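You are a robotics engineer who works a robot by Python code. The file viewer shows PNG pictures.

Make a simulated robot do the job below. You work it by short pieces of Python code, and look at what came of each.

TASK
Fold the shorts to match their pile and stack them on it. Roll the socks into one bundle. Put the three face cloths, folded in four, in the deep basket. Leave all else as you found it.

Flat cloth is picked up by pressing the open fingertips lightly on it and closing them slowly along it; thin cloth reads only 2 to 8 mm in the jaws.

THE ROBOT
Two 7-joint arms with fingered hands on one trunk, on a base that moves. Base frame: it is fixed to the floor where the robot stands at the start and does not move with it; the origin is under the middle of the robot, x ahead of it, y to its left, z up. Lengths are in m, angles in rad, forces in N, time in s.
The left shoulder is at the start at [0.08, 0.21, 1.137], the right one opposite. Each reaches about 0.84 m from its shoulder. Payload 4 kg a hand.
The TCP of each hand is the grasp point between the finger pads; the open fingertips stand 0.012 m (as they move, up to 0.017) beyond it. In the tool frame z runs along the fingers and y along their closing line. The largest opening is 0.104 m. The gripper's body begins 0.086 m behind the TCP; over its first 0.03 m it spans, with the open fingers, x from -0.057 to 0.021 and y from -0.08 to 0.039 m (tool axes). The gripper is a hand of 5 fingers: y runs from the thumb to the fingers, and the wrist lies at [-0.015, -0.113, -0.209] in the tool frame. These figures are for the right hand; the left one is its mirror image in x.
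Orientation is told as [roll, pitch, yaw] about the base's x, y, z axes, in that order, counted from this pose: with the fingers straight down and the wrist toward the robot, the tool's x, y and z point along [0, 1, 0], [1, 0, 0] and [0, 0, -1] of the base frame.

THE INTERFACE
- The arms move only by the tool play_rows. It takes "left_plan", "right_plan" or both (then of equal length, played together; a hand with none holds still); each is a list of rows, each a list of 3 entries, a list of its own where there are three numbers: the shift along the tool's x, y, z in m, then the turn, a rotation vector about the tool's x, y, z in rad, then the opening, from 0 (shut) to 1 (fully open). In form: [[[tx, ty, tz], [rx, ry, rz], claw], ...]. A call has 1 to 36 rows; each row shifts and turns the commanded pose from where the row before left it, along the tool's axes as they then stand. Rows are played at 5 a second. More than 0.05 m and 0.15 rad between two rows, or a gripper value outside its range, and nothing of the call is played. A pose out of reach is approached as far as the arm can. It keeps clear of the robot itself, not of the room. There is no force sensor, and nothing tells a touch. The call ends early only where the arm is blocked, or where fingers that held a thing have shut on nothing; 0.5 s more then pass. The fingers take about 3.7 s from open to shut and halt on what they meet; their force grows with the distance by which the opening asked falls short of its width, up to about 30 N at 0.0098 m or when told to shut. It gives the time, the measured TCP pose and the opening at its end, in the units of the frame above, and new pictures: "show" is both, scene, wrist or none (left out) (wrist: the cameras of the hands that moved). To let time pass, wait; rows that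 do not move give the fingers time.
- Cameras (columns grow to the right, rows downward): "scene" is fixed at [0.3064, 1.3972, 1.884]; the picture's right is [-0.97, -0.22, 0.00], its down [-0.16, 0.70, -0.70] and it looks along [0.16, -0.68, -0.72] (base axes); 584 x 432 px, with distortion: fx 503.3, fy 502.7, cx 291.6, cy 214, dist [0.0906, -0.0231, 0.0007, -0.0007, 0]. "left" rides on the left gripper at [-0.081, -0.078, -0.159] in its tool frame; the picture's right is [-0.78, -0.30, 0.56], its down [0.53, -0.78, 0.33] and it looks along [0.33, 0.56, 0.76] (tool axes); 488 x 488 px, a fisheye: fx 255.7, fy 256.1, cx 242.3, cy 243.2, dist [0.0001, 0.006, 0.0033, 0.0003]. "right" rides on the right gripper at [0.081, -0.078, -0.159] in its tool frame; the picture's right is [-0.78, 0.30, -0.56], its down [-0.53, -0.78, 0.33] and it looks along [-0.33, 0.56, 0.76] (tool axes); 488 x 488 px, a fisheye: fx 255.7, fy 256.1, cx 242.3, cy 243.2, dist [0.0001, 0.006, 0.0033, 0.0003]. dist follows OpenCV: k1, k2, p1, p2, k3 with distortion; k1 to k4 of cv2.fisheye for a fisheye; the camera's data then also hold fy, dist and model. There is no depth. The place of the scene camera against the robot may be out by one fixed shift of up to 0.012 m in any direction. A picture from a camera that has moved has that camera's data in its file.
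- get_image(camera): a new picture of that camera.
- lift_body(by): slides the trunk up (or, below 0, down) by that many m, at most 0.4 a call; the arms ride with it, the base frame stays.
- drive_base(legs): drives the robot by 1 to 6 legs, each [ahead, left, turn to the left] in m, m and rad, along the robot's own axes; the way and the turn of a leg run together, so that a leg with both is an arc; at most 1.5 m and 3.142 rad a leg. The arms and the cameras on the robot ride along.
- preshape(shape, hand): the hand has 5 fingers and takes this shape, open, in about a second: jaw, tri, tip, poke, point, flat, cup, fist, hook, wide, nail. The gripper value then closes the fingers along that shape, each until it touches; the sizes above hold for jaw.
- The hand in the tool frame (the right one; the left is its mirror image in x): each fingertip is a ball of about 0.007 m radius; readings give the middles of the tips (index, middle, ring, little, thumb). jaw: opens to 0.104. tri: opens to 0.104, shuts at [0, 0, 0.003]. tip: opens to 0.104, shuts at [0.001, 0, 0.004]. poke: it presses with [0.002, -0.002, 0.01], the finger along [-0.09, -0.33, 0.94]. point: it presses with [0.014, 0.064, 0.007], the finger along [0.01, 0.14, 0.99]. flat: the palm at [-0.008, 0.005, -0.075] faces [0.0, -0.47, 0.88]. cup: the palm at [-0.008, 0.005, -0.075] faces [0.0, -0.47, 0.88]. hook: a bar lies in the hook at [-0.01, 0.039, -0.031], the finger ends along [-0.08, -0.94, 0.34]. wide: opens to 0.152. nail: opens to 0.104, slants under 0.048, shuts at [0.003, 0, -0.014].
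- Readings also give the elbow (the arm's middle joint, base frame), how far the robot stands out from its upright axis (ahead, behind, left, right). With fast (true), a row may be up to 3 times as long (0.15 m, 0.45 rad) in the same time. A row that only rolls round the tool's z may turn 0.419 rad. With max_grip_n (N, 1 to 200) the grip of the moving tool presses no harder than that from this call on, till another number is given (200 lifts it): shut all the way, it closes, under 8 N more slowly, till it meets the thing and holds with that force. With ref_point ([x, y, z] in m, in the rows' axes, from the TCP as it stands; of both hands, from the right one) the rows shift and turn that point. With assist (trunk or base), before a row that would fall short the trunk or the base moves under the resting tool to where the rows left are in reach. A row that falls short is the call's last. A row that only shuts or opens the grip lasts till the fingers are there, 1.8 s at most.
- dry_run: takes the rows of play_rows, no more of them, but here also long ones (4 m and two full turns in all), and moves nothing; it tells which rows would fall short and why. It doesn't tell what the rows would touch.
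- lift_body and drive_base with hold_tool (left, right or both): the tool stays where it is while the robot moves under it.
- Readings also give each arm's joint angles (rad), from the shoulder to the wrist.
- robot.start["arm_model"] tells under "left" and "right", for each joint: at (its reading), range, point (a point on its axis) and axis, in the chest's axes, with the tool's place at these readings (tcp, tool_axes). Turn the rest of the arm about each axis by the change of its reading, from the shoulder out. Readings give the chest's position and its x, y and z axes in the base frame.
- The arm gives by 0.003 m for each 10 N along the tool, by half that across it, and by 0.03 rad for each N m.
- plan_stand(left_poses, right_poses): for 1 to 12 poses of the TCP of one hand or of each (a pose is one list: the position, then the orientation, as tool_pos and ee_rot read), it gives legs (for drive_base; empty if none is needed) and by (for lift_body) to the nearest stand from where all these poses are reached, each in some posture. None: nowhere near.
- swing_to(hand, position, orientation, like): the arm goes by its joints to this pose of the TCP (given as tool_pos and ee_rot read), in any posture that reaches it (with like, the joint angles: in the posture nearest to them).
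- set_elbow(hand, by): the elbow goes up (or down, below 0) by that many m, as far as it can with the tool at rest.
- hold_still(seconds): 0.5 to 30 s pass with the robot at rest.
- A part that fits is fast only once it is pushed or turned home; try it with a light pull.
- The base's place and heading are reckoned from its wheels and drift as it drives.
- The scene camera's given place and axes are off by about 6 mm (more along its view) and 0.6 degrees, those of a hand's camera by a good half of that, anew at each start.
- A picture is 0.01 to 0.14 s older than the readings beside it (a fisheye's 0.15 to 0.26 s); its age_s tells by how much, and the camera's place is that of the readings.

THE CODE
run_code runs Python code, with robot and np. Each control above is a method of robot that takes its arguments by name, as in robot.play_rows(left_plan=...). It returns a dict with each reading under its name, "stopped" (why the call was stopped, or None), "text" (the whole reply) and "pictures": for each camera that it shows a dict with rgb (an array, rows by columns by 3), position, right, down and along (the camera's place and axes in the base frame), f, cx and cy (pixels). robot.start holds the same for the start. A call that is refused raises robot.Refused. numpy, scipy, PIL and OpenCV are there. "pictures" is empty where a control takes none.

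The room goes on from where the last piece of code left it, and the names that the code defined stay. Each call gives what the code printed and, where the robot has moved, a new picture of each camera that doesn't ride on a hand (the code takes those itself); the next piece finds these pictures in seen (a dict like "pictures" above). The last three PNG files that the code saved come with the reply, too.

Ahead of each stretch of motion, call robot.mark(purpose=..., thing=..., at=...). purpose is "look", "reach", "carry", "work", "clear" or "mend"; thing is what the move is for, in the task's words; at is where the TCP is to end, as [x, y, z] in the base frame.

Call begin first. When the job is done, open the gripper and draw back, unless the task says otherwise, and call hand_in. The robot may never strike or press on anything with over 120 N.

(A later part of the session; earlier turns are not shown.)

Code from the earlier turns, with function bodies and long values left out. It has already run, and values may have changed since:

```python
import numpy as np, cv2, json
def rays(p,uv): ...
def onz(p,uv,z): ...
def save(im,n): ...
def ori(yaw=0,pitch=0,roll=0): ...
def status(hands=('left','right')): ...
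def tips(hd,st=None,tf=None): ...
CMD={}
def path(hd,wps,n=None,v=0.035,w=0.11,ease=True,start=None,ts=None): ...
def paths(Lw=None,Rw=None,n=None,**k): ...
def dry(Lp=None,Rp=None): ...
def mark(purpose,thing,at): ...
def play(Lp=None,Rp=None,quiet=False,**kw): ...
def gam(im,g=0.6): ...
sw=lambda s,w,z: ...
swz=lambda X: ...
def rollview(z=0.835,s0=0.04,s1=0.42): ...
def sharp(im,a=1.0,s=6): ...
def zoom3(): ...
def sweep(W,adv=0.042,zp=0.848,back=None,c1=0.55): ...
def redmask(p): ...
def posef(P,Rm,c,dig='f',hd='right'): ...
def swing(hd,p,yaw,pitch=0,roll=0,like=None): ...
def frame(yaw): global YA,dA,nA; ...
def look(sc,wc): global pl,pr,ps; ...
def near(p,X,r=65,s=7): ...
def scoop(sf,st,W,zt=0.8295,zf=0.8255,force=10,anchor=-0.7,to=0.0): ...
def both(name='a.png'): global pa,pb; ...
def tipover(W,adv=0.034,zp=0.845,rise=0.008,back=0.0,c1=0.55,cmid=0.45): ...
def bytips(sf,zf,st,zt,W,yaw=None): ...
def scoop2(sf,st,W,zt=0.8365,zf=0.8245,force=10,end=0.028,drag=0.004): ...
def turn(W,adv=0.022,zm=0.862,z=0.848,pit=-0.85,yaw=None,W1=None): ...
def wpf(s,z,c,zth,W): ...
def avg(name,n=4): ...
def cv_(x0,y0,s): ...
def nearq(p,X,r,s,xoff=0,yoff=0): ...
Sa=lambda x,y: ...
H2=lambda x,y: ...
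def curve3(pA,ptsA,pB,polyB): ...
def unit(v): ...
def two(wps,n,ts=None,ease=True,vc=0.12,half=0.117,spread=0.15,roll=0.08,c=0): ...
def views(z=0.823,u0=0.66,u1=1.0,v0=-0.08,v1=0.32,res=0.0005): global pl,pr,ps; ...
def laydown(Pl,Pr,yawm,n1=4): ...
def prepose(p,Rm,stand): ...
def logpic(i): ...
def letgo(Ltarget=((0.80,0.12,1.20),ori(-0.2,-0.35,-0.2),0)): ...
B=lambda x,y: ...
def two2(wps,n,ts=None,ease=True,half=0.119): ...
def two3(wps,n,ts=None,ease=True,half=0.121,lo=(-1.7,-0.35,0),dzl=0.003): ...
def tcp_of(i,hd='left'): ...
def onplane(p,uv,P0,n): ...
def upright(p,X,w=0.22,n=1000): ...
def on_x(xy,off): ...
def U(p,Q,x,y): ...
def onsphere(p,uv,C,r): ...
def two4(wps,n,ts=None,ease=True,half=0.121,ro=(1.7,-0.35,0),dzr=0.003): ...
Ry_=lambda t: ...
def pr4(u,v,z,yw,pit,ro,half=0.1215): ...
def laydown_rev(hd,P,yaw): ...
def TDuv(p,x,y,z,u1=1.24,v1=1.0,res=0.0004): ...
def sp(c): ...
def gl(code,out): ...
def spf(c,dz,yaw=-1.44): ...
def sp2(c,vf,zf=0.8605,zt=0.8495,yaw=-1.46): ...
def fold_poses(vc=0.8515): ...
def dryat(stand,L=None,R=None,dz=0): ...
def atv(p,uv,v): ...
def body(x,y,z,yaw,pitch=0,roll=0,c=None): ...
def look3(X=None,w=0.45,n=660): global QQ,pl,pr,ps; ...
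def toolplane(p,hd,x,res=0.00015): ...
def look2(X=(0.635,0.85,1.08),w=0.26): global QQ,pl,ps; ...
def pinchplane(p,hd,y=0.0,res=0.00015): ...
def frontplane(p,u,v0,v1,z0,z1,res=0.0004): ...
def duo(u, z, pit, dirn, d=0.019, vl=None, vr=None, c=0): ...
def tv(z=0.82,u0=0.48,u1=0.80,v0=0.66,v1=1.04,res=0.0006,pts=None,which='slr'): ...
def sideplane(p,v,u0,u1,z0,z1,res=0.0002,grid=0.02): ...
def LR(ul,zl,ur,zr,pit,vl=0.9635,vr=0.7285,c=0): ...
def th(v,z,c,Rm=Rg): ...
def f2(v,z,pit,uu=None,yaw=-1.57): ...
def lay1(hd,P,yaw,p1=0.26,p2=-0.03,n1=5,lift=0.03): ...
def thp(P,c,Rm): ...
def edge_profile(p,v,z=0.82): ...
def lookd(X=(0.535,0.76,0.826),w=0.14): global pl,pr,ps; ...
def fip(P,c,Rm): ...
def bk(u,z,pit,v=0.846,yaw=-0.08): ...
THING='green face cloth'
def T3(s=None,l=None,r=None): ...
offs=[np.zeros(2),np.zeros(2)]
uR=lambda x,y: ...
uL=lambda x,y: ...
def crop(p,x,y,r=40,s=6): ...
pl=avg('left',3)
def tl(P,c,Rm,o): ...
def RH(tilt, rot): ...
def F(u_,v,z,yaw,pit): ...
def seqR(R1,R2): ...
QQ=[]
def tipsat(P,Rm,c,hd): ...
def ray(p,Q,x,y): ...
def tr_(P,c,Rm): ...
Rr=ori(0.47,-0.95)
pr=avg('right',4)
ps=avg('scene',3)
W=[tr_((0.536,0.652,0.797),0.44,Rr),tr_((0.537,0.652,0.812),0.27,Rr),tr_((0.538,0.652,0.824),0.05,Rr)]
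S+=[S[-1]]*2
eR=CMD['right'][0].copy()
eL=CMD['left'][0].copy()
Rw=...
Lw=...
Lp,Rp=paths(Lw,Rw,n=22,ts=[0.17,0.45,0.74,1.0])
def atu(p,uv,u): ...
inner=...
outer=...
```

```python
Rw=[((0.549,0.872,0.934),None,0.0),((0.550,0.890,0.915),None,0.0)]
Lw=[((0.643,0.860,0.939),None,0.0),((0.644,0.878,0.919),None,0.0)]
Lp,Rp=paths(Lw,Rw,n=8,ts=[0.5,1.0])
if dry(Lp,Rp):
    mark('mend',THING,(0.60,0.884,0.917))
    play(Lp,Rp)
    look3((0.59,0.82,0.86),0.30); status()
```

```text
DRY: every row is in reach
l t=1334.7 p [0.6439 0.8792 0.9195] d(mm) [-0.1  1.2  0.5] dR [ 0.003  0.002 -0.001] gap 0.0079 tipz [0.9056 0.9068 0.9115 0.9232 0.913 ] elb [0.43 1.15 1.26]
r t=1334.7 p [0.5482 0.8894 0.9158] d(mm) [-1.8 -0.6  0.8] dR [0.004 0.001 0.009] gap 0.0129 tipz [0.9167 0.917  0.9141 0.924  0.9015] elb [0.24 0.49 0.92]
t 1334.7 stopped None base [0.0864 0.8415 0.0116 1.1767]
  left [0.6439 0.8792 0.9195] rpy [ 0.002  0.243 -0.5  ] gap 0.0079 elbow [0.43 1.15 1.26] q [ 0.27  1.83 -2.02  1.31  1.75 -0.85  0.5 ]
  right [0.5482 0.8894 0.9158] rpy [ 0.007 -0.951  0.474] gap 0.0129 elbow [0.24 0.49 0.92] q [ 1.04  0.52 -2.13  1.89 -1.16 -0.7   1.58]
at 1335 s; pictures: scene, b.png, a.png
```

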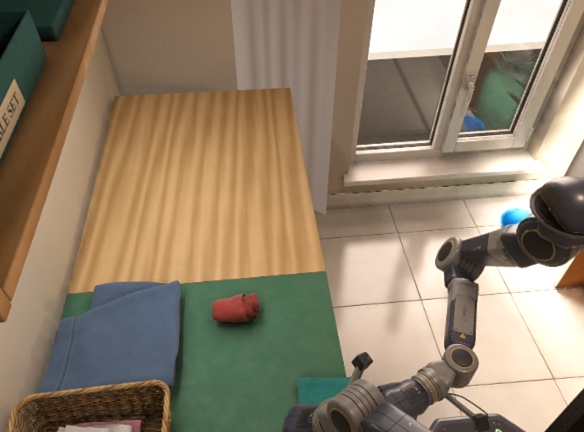

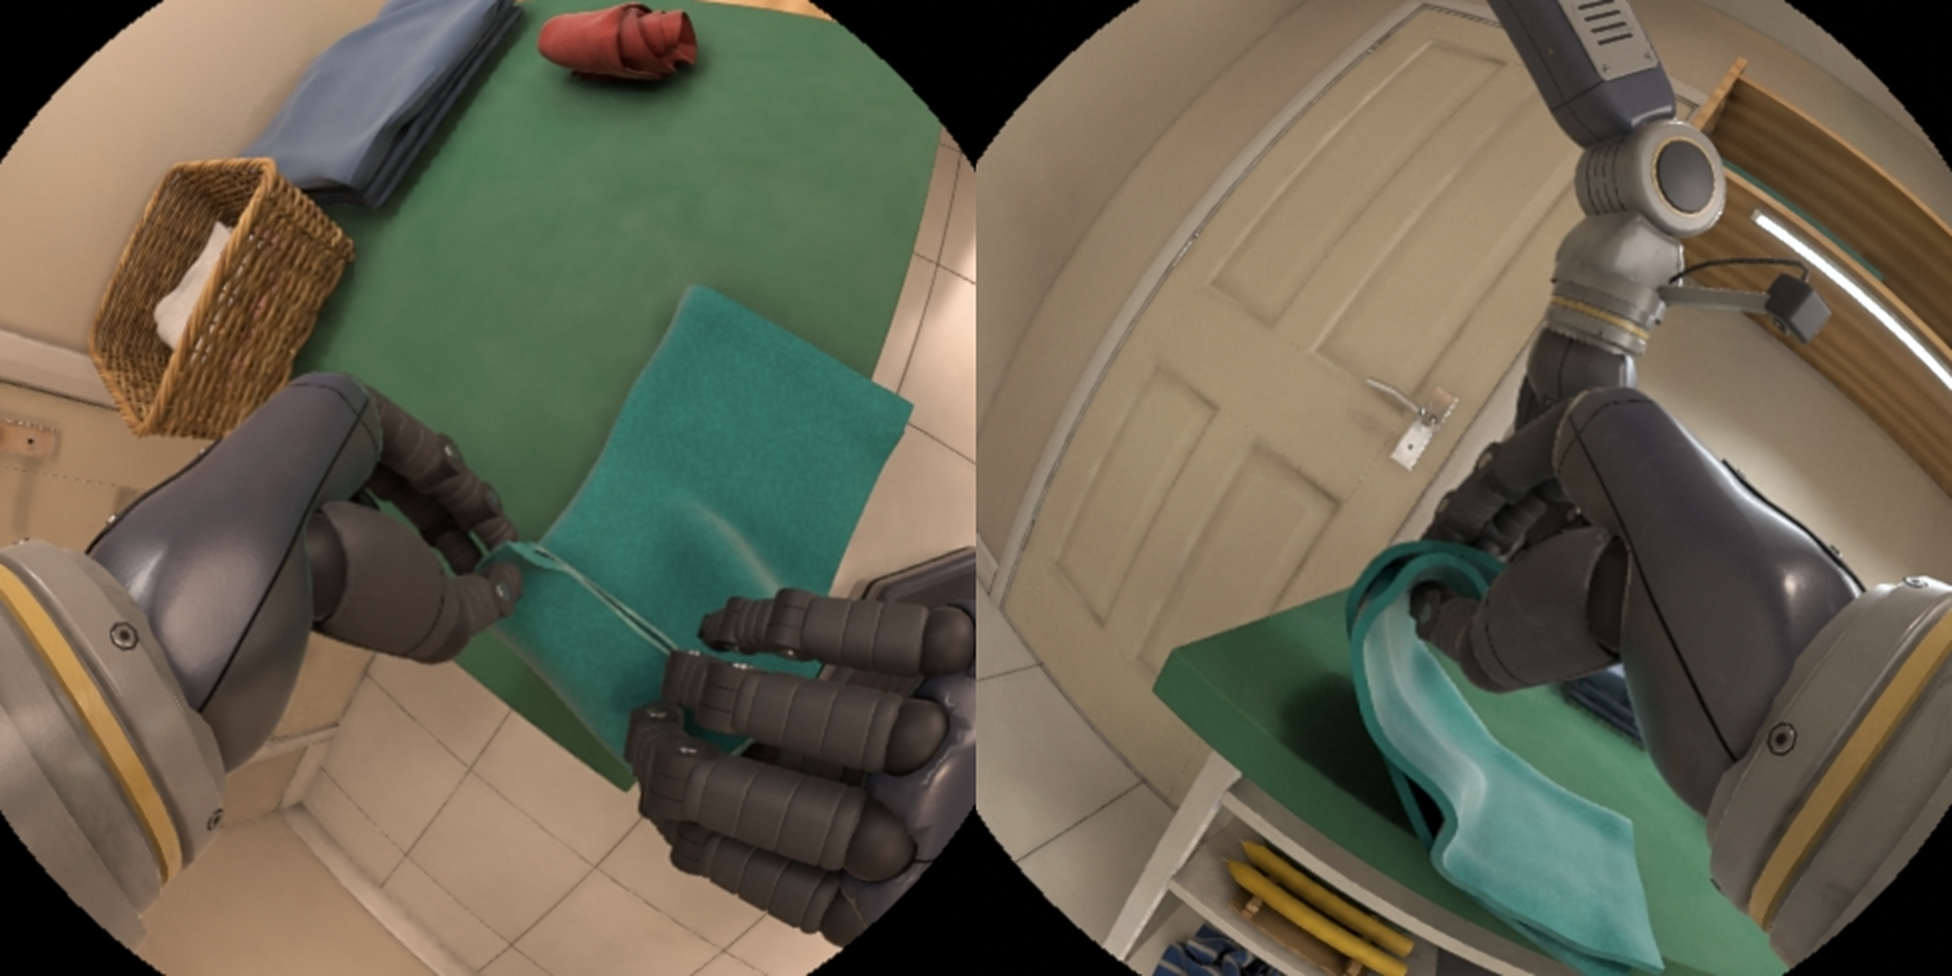

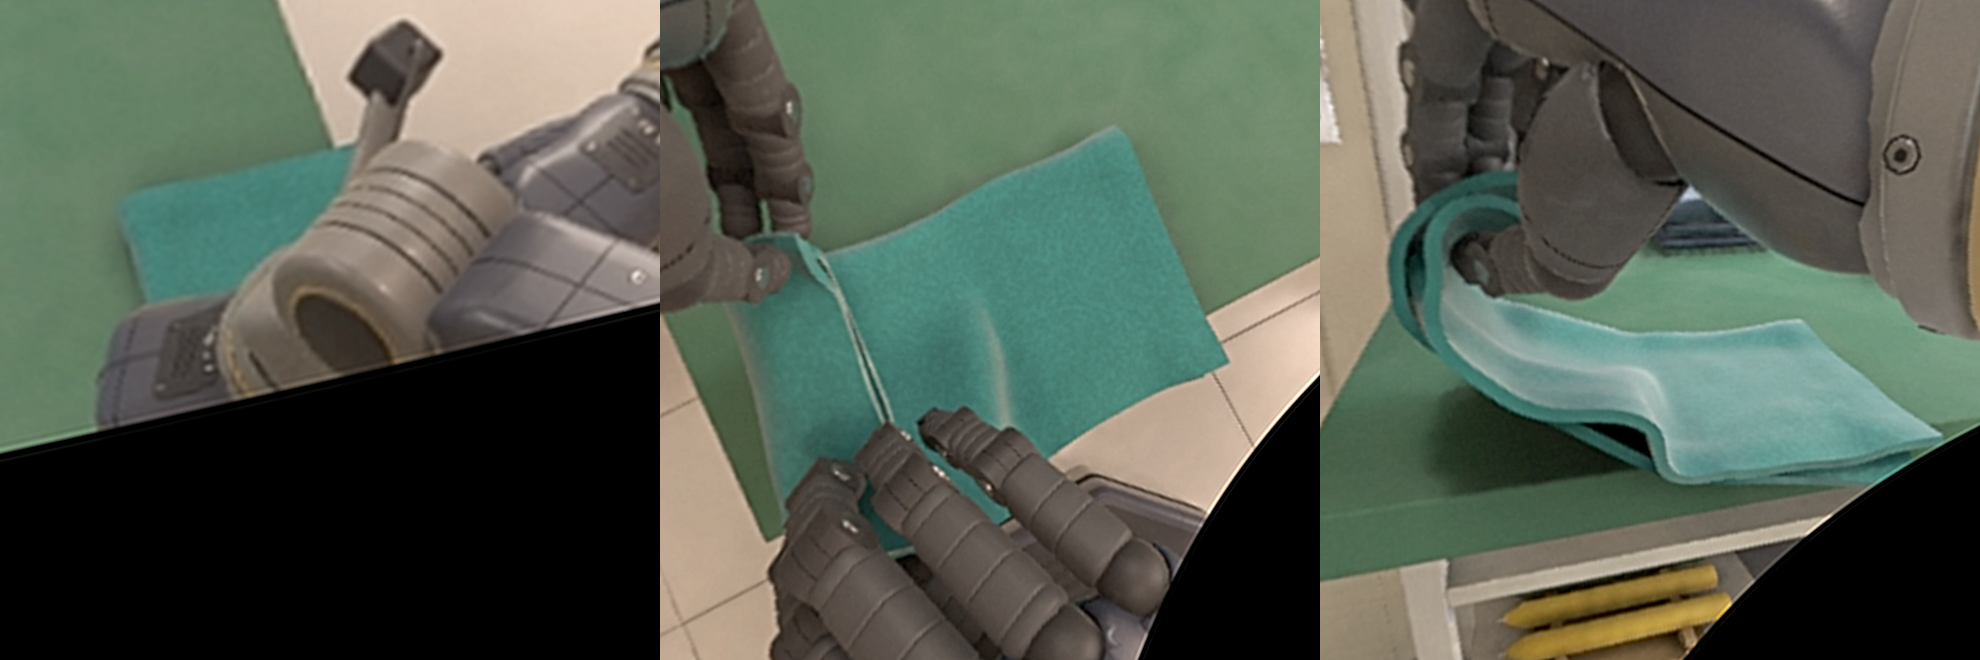

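```python
inner=[(1942,436),(1850,452),(1760,469),(1690,477),(1665,465),(1657,435),(1635,417),(1570,417),(1500,398),(1450,355),(1431,305),(1437,250),(1455,212),(1485,200),(1518,212)]
outer=[(1880,482),(1780,482),(1690,482),(1650,468),(1570,432),(1490,392),(1420,335),(1396,280),(1405,228),(1440,195),(1480,180),(1518,175)]
for nm,L_,u_ in(('inner',inner,0.523),('outer',outer,0.53)):
    P_=np.array([atu(pr,U(pr,QQ[2],x-1320,y),u_) for x,y in L_]); print(nm,P_[:,1:].round(3).tolist(),'len',np.linalg.norm(np.diff(P_,axis=0),axis=1).sum())
print('far corner',T3(s=(122,196),l=(1115,127),r=(1802,320)),'near',T3(l=(1229,361),r=(1942,436)))
print(tips('left').round(4)); print(tips('right').round(4))
im,Q=upright(pl,tips('left')[4],0.12,950); a=sharp(gam(im,0.6),1.0,8)
im2,Q2=upright(pr,(0.53,0.86,0.86),0.2,950); b=sharp(gam(im2,0.6),1.0,8)
save(np.hstack([a,b]),'a.png')
```

```text
inner [[0.714, 0.828], [0.756, 0.827], [0.795, 0.825], [0.822, 0.827], [0.832, 0.833], [0.835, 0.846], [0.843, 0.854], [0.865, 0.857], [0.886, 0.867], [0.899, 0.883], [0.902, 0.899], [0.899, 0.914], [0.893, 0.924], [0.885, 0.927], [0.876, 0.924]] len 0.2727787922109237
outer [[0.734, 0.804], [0.782, 0.813], [0.82, 0.819], [0.836, 0.828], [0.864, 0.848], [0.889, 0.866], [0.907, 0.887], [0.912, 0.905], [0.907, 0.92], [0.897, 0.928], [0.886, 0.932], [0.875, 0.933]] len 0.2684708383593102
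far corner (array([0.657 , 0.7087, 0.8325]), [0.0016, 0.0038, 0.0046]) near (array([0.5232, 0.7146, 0.8273]), [0.0008, 0.0008])
[[0.649  0.8688 0.9126]
 [0.657  0.8848 0.9138]
 [0.6612 0.9008 0.9185]
 [0.6741 0.9125 0.9302]
 [0.6379 0.881  0.92  ]]
[[0.555  0.8999 0.9237]
 [0.5629 0.8839 0.924 ]
 [0.5659 0.8666 0.9211]
 [0.564  0.8498 0.931 ]
 [0.5442 0.8892 0.9085]]
at 1335 s; pictures: a.png
```

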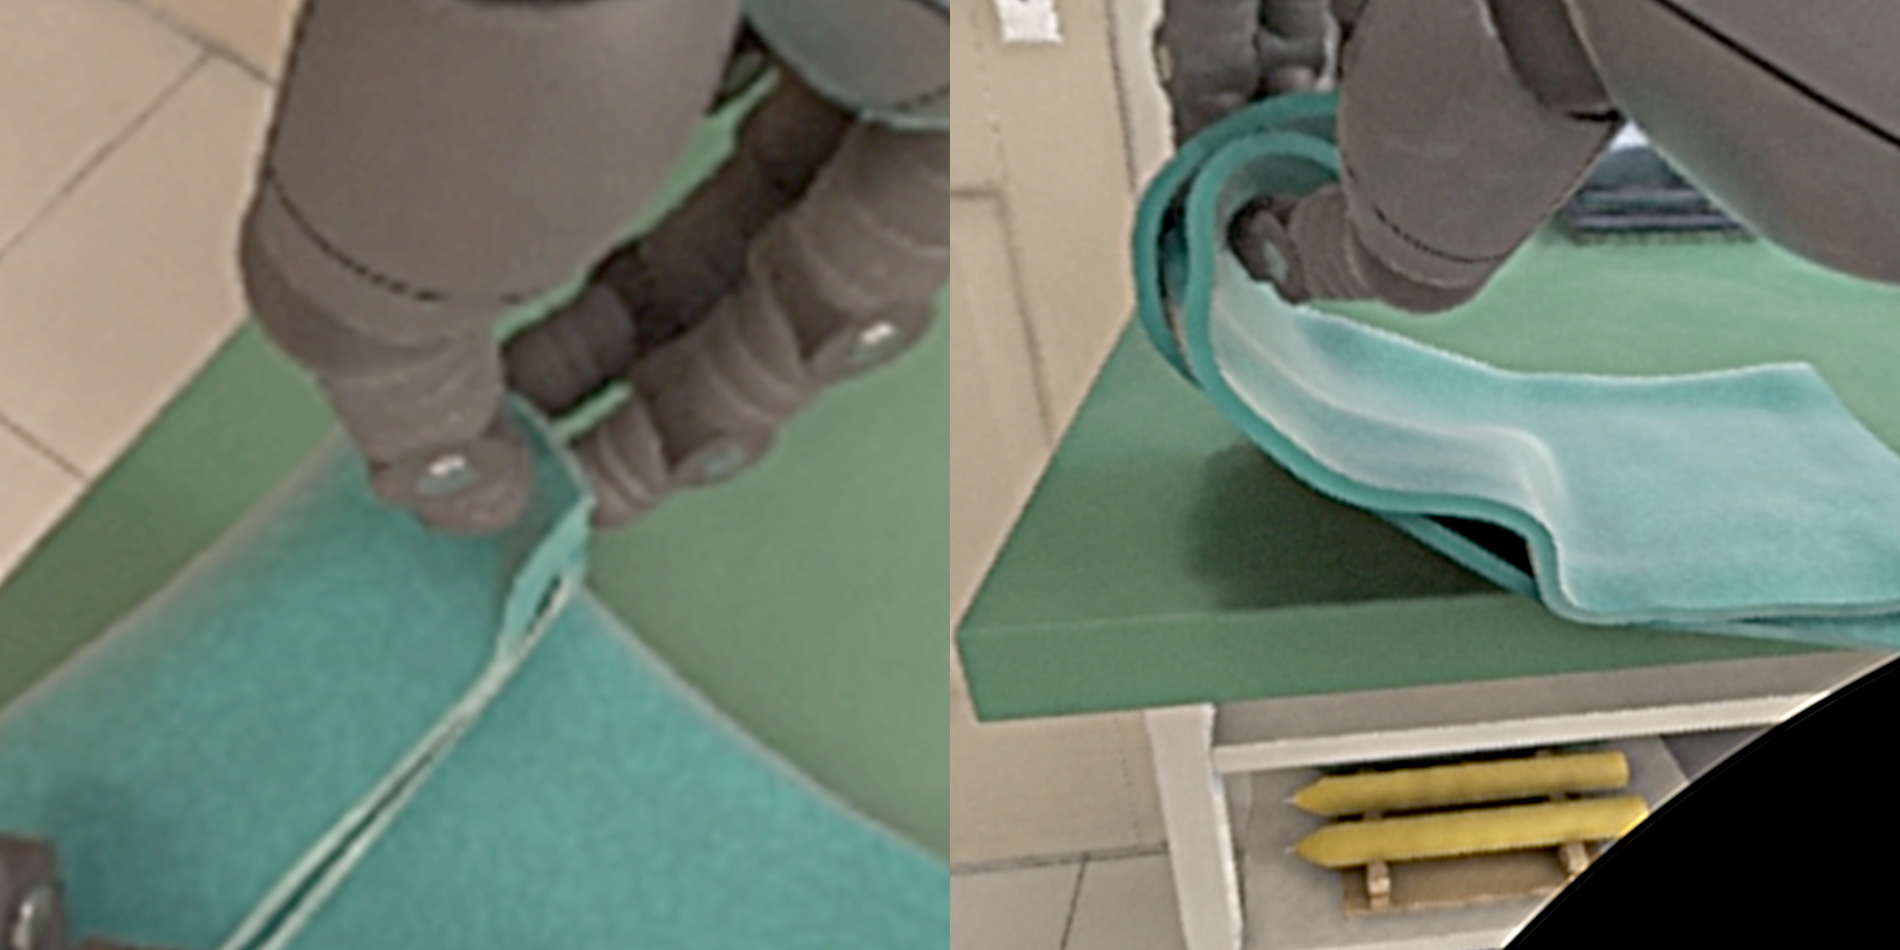

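```python
RL=lambda p_: ori(-0.5,p_)
Rw=[((0.549,0.874,0.894),ori(0.47,-0.93),0.0),((0.549,0.835,0.892),ori(0.45,-0.82),0.0),((0.551,0.785,0.887),ori(0.42,-0.65),0.0),((0.552,0.742,0.872),ori(0.38,-0.48),0.0)]
Lw=[((0.642,0.863,0.897),RL(0.25),0.0),((0.640,0.824,0.895),RL(0.27),0.0),((0.639,0.774,0.889),RL(0.30),0.0),((0.638,0.731,0.873),RL(0.33),0.0)]
Lp,Rp=paths(Lw,Rw,n=20,ts=[0.2,0.43,0.72,1.0])
if dry(Lp,Rp):
    mark('mend',THING,(0.595,0.736,0.872))
    play(Lp,Rp)
    look3((0.59,0.77,0.845),0.26); status()
```

```text
DRY: every row is in reach
l t=1339.3 p [0.638  0.7315 0.8737] d(mm) [0.  0.5 0.7] dR [-0.001  0.003  0.001] gap 0.0079 tipz [0.859  0.8602 0.8651 0.8762 0.8677] elb [0.46 1.01 1.2 ]
r t=1339.3 p [0.5507 0.7409 0.8728] d(mm) [-1.3 -1.1  0.8] dR [0.002 0.001 0.007] gap 0.0122 tipz [0.8685 0.8689 0.8682 0.8813 0.8609] elb [0.27 0.38 1.05]
t 1339.3 stopped None base [0.0864 0.8415 0.0116 1.1765]
  left [0.638  0.7315 0.8737] rpy [-0.002  0.332 -0.499] gap 0.0079 elbow [0.46 1.01 1.2 ] q [-0.22  1.64 -2.05  0.83  1.79 -0.99  0.53]
  right [0.5507 0.7409 0.8728] rpy [ 0.003 -0.48   0.386] gap 0.0122 elbow [0.27 0.38 1.05] q [ 1.16  1.11 -2.14  2.1  -0.26 -0.77  1.39]
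at 1339 s; pictures: scene, b.png, a.png
```

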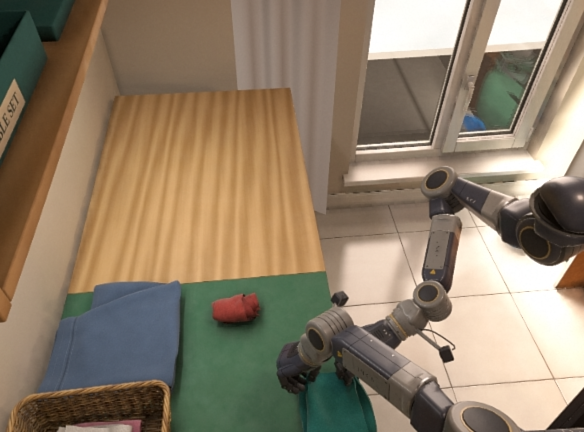

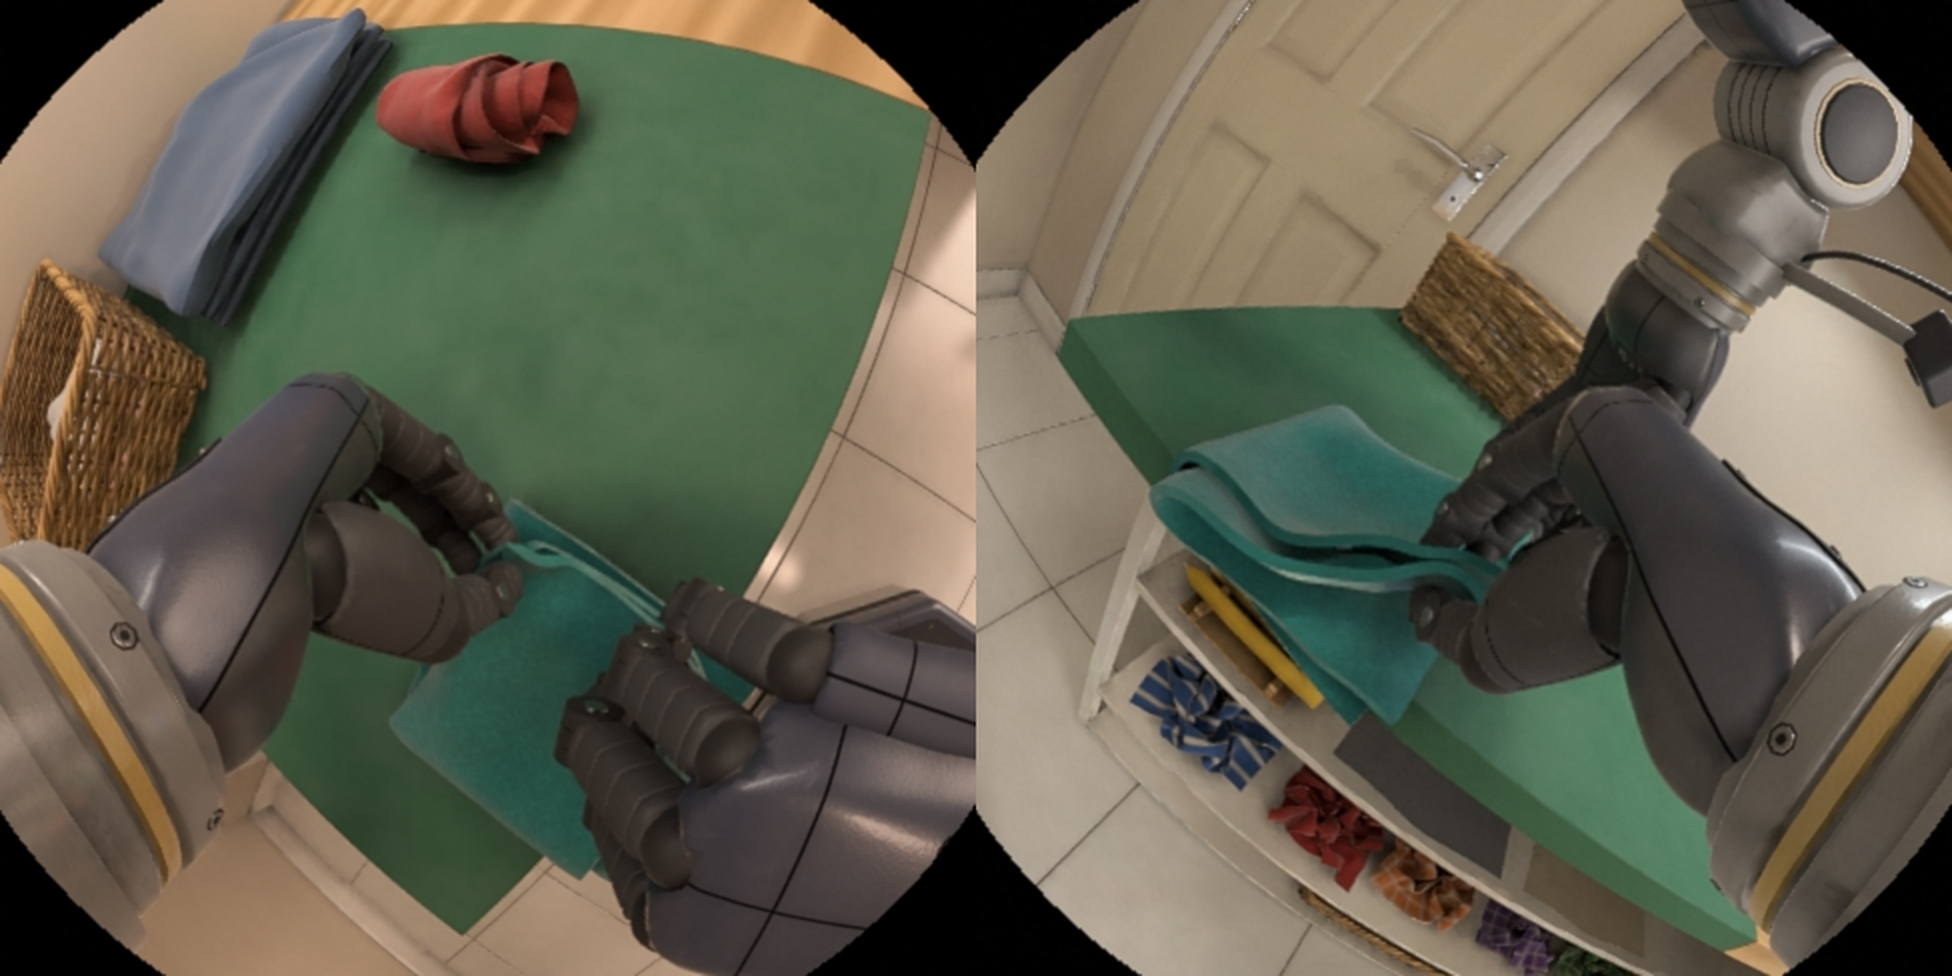

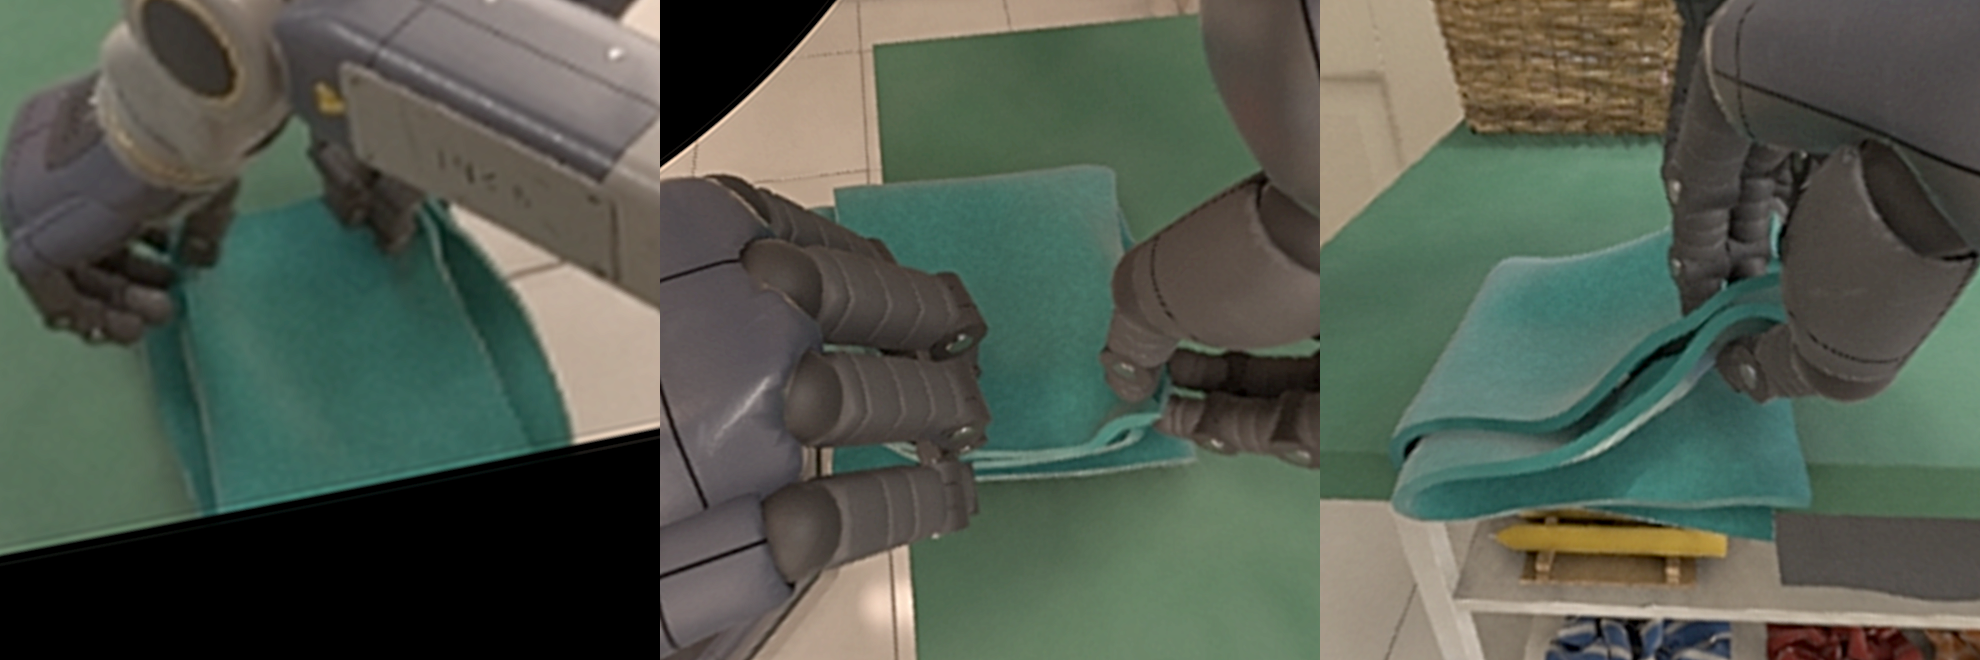

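```python
print('outer fold near',T3(l=(836,190),r=(1398,440)))
print('outer fold far',T3(l=(1112,170),r=(1500,262)))
print('lower far corner',onz(pl,U(pl,QQ[1],1194-660,460)-offs[1],0.83))
print('lower hem near',onz(pl,U(pl,QQ[1],835-660,473)-offs[1],0.828),'ply3 corner',atu(pr,U(pr,QQ[2],1808-1320,505),0.523),'ply4',atu(pr,U(pr,QQ[2],1773-1320,540),0.523))
for x,y in[(1145,412),(1100,445),(1040,455),(980,457),(890,448)]: print('top hem',onz(pl,U(pl,QQ[1],x-660,y)-offs[1],0.862).round(3))
print('inner fold',T3(s=(568,425),r=(1420,515)), onz(ps,U(ps,QQ[0],568,425)-offs[0],0.83),onz(ps,U(ps,QQ[0],522,430)-offs[0],0.84))
print(tips('left').round(4)); print(tips('right').round(4))
tv(0.835,0.46,0.72,0.66,0.92,0.0005)
```

```text
outer fold near (array([0.5297, 0.8487, 0.8412]), [0.0011, 0.0011])
outer fold far (array([0.6574, 0.848 , 0.8384]), [0.0001, 0.0001])
lower far corner [[0.6613 0.7128 0.83  ]]
lower hem near [[0.5247 0.7255 0.828 ]] ply3 corner [0.523  0.7167 0.8246] ply4 [0.523  0.7257 0.8067]
top hem [[0.637 0.725 0.862]]
top hem [[0.62  0.716 0.862]]
top hem [[0.6   0.715 0.862]]
top hem [[0.58  0.717 0.862]]
top hem [[0.551 0.724 0.862]]
inner fold (array([0.5099, 0.8333, 0.8312]), [0.0023, 0.0023]) [[0.511 0.831 0.83 ]] [[0.531  0.8313 0.84  ]]
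[[0.6426 0.7215 0.866 ]
 [0.6506 0.7374 0.8672]
 [0.6552 0.7532 0.8721]
 [0.6689 0.7646 0.8832]
 [0.632  0.7333 0.8747]]
[[0.5589 0.751  0.8755]
 [0.5658 0.7351 0.8759]
 [0.568  0.7173 0.8752]
 [0.5696 0.7028 0.8883]
 [0.5432 0.7398 0.8679]]
at 1339 s; pictures: a.png
```

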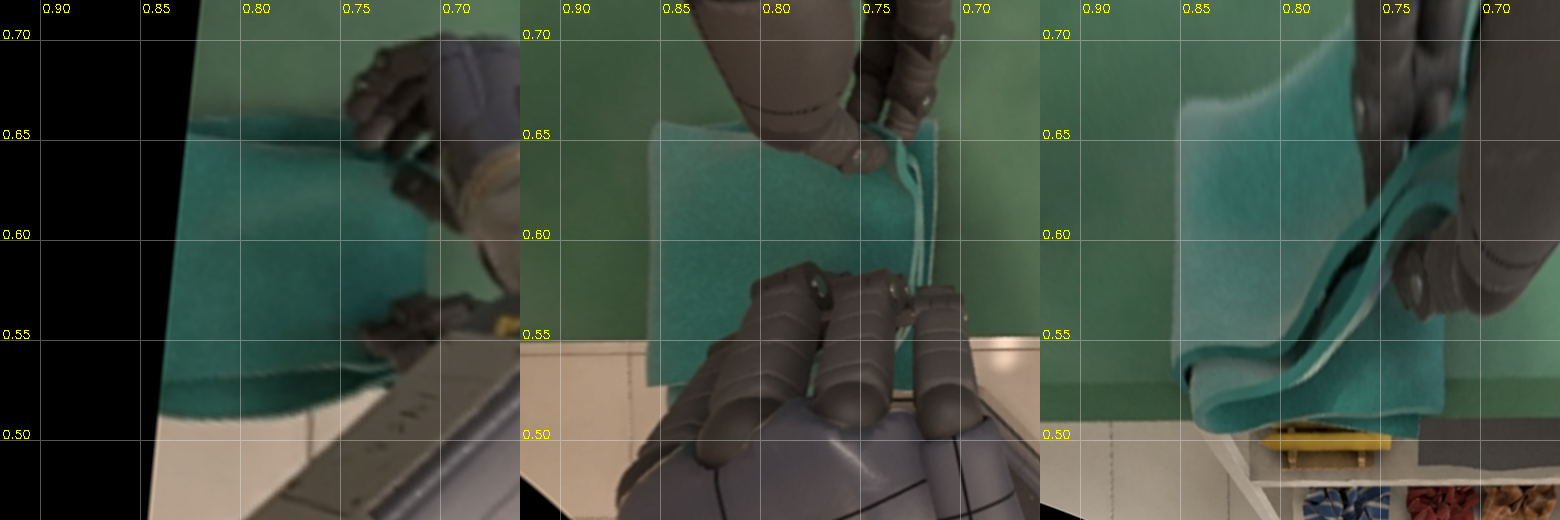

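```python
Rf=ori(0.32,-0.30)
a=(np.array((0.554,0.741,0.8525)),Rf,0.0)
Rp=path('right',[a],n=6)
F=a[0]+a[1]@np.array([0.006,0.007+0.052*0.10,0.004])
print('F',F)
Rp+=path('right',[posef(F+[0,0,0.001],ori(0.32,-0.25),0.22,'f','right'),posef(F+[0,0,0.002],ori(0.32,-0.2),0.48,'f','right')],n=11,start=a,ease=False,ts=[0.45,1])
Lp=path('left',[((0.641,0.730,0.8555),ori(-0.5,0.33),0.0)],n=6); Lp+=[Lp[-1]]*(len(Rp)-6)
for q in Rp[5::3]+[Rp[-1]]: print(tipsat(*q,'right')[[0,1,4]].round(3).tolist())
if dry(Lp,Rp):
    mark('mend',THING,a[0])
    play(Lp,Rp)
    look3((0.58,0.76,0.84),0.22); status()
```

```text
F [0.5643 0.7507 0.8523]
[[0.56, 0.749, 0.851], [0.565, 0.733, 0.851], [0.548, 0.739, 0.847]]
[[0.563, 0.75, 0.853], [0.568, 0.734, 0.852], [0.538, 0.736, 0.846]]
[[0.565, 0.751, 0.854], [0.57, 0.735, 0.854], [0.527, 0.732, 0.845]]
[[0.565, 0.751, 0.855], [0.57, 0.735, 0.854], [0.515, 0.728, 0.844]]
[[0.564, 0.751, 0.855], [0.57, 0.735, 0.854], [0.506, 0.725, 0.843]]
DRY: every row is in reach
l t=1343.2 p [0.6412 0.7297 0.8569] d(mm) [ 0.2 -0.3  1.4] dR [-0.001  0.003  0.001] gap 0.0079 tipz [0.8422 0.8434 0.8483 0.8594 0.8509] elb [0.46 1.   1.19]
r t=1343.2 p [0.5342 0.7346 0.8523] d(mm) [-1.5 -0.4  0.4] dR [0.005 0.001 0.004] gap 0.0479 tipz [0.8483 0.8479 0.8522 0.8644 0.8362] elb [0.32 0.39 1.1 ]
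t 1343.2 stopped None base [0.0864 0.8415 0.0116 1.1768]
  left [0.6412 0.7297 0.8569] rpy [-0.002  0.332 -0.499] gap 0.0079 elbow [0.46 1.   1.19] q [-0.24  1.59 -2.05  0.78  1.78 -0.98  0.51]
  right [0.5342 0.7346 0.8523] rpy [ 0.005 -0.201  0.323] gap 0.0479 elbow [0.32 0.39 1.1 ] q [ 0.97  1.26 -2.05  2.09  0.22 -0.95  1.32]
at 1343 s; pictures: scene, b.png, a.png
```

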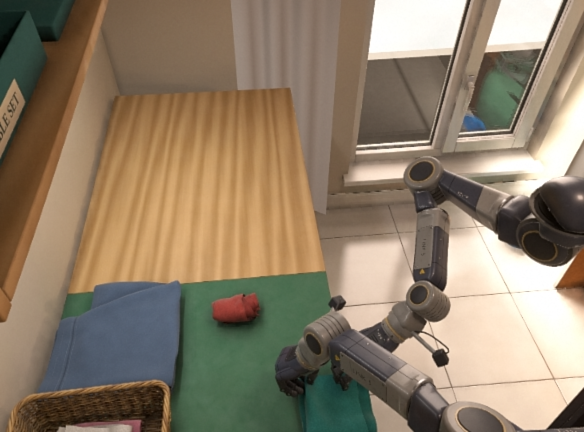

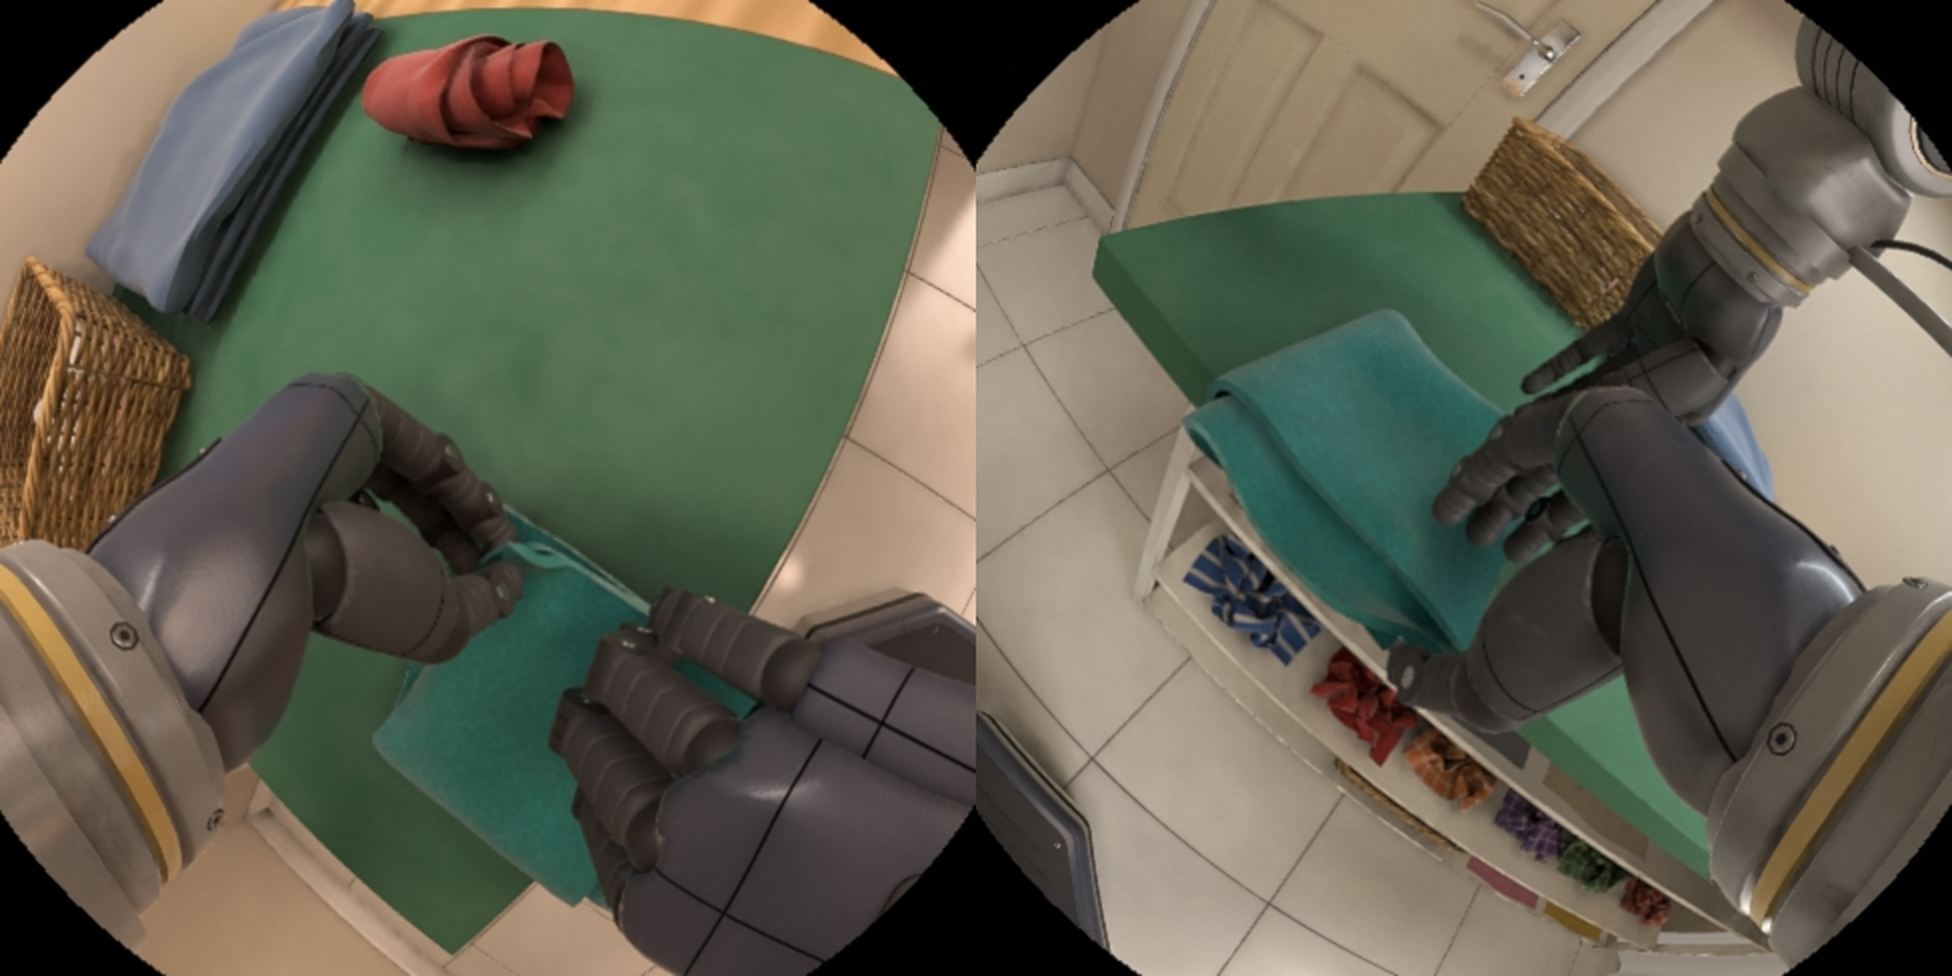

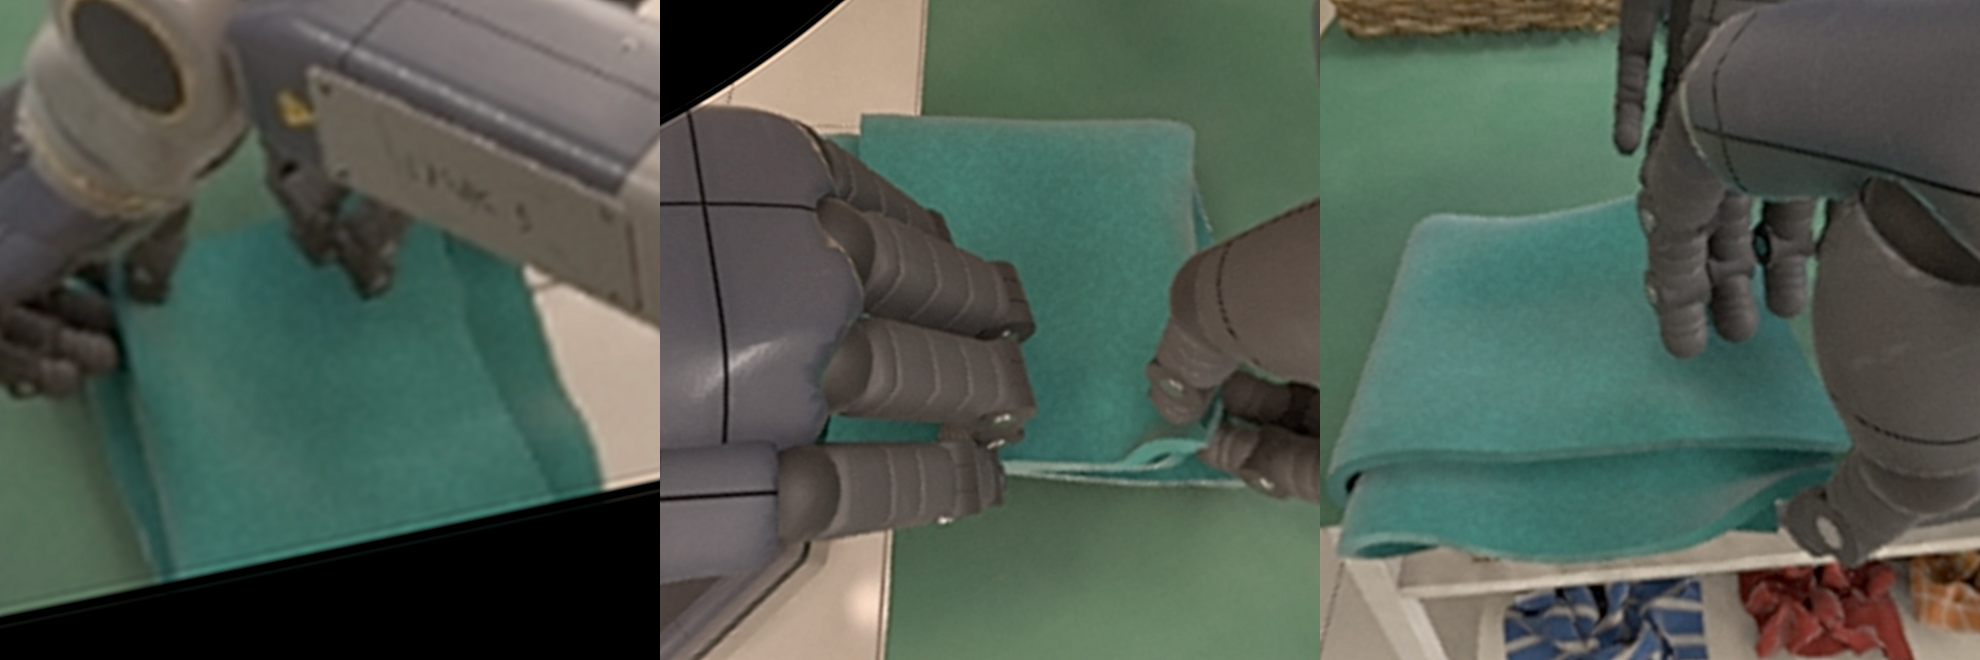

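```python
Rp=path('right',[posef(F+[0,0,0.003],ori(0.32,-0.2),0.72,'f','right')],n=6,ease=False)
mark('clear',THING,Rp[-1][0])
play(None,Rp)
look3((0.54,0.75,0.83),0.16); print(tips('right').round(4))
```

```text
r t=1344.9 p [0.5229 0.7308 0.851 ] d(mm) [-1.1 -0.3  0.6] dR [0.005 0.001 0.004] gap 0.0739 tipz [0.8486 0.8482 0.8531 0.8664 0.8313] elb [0.31 0.38 1.09]
[[0.5628 0.7496 0.8556]
 [0.5686 0.735  0.8552]
 [0.574  0.7191 0.8601]
 [0.5767 0.7027 0.8734]
 [0.4815 0.7167 0.8383]]
at 1345 s; pictures: scene, b.png, a.png
```

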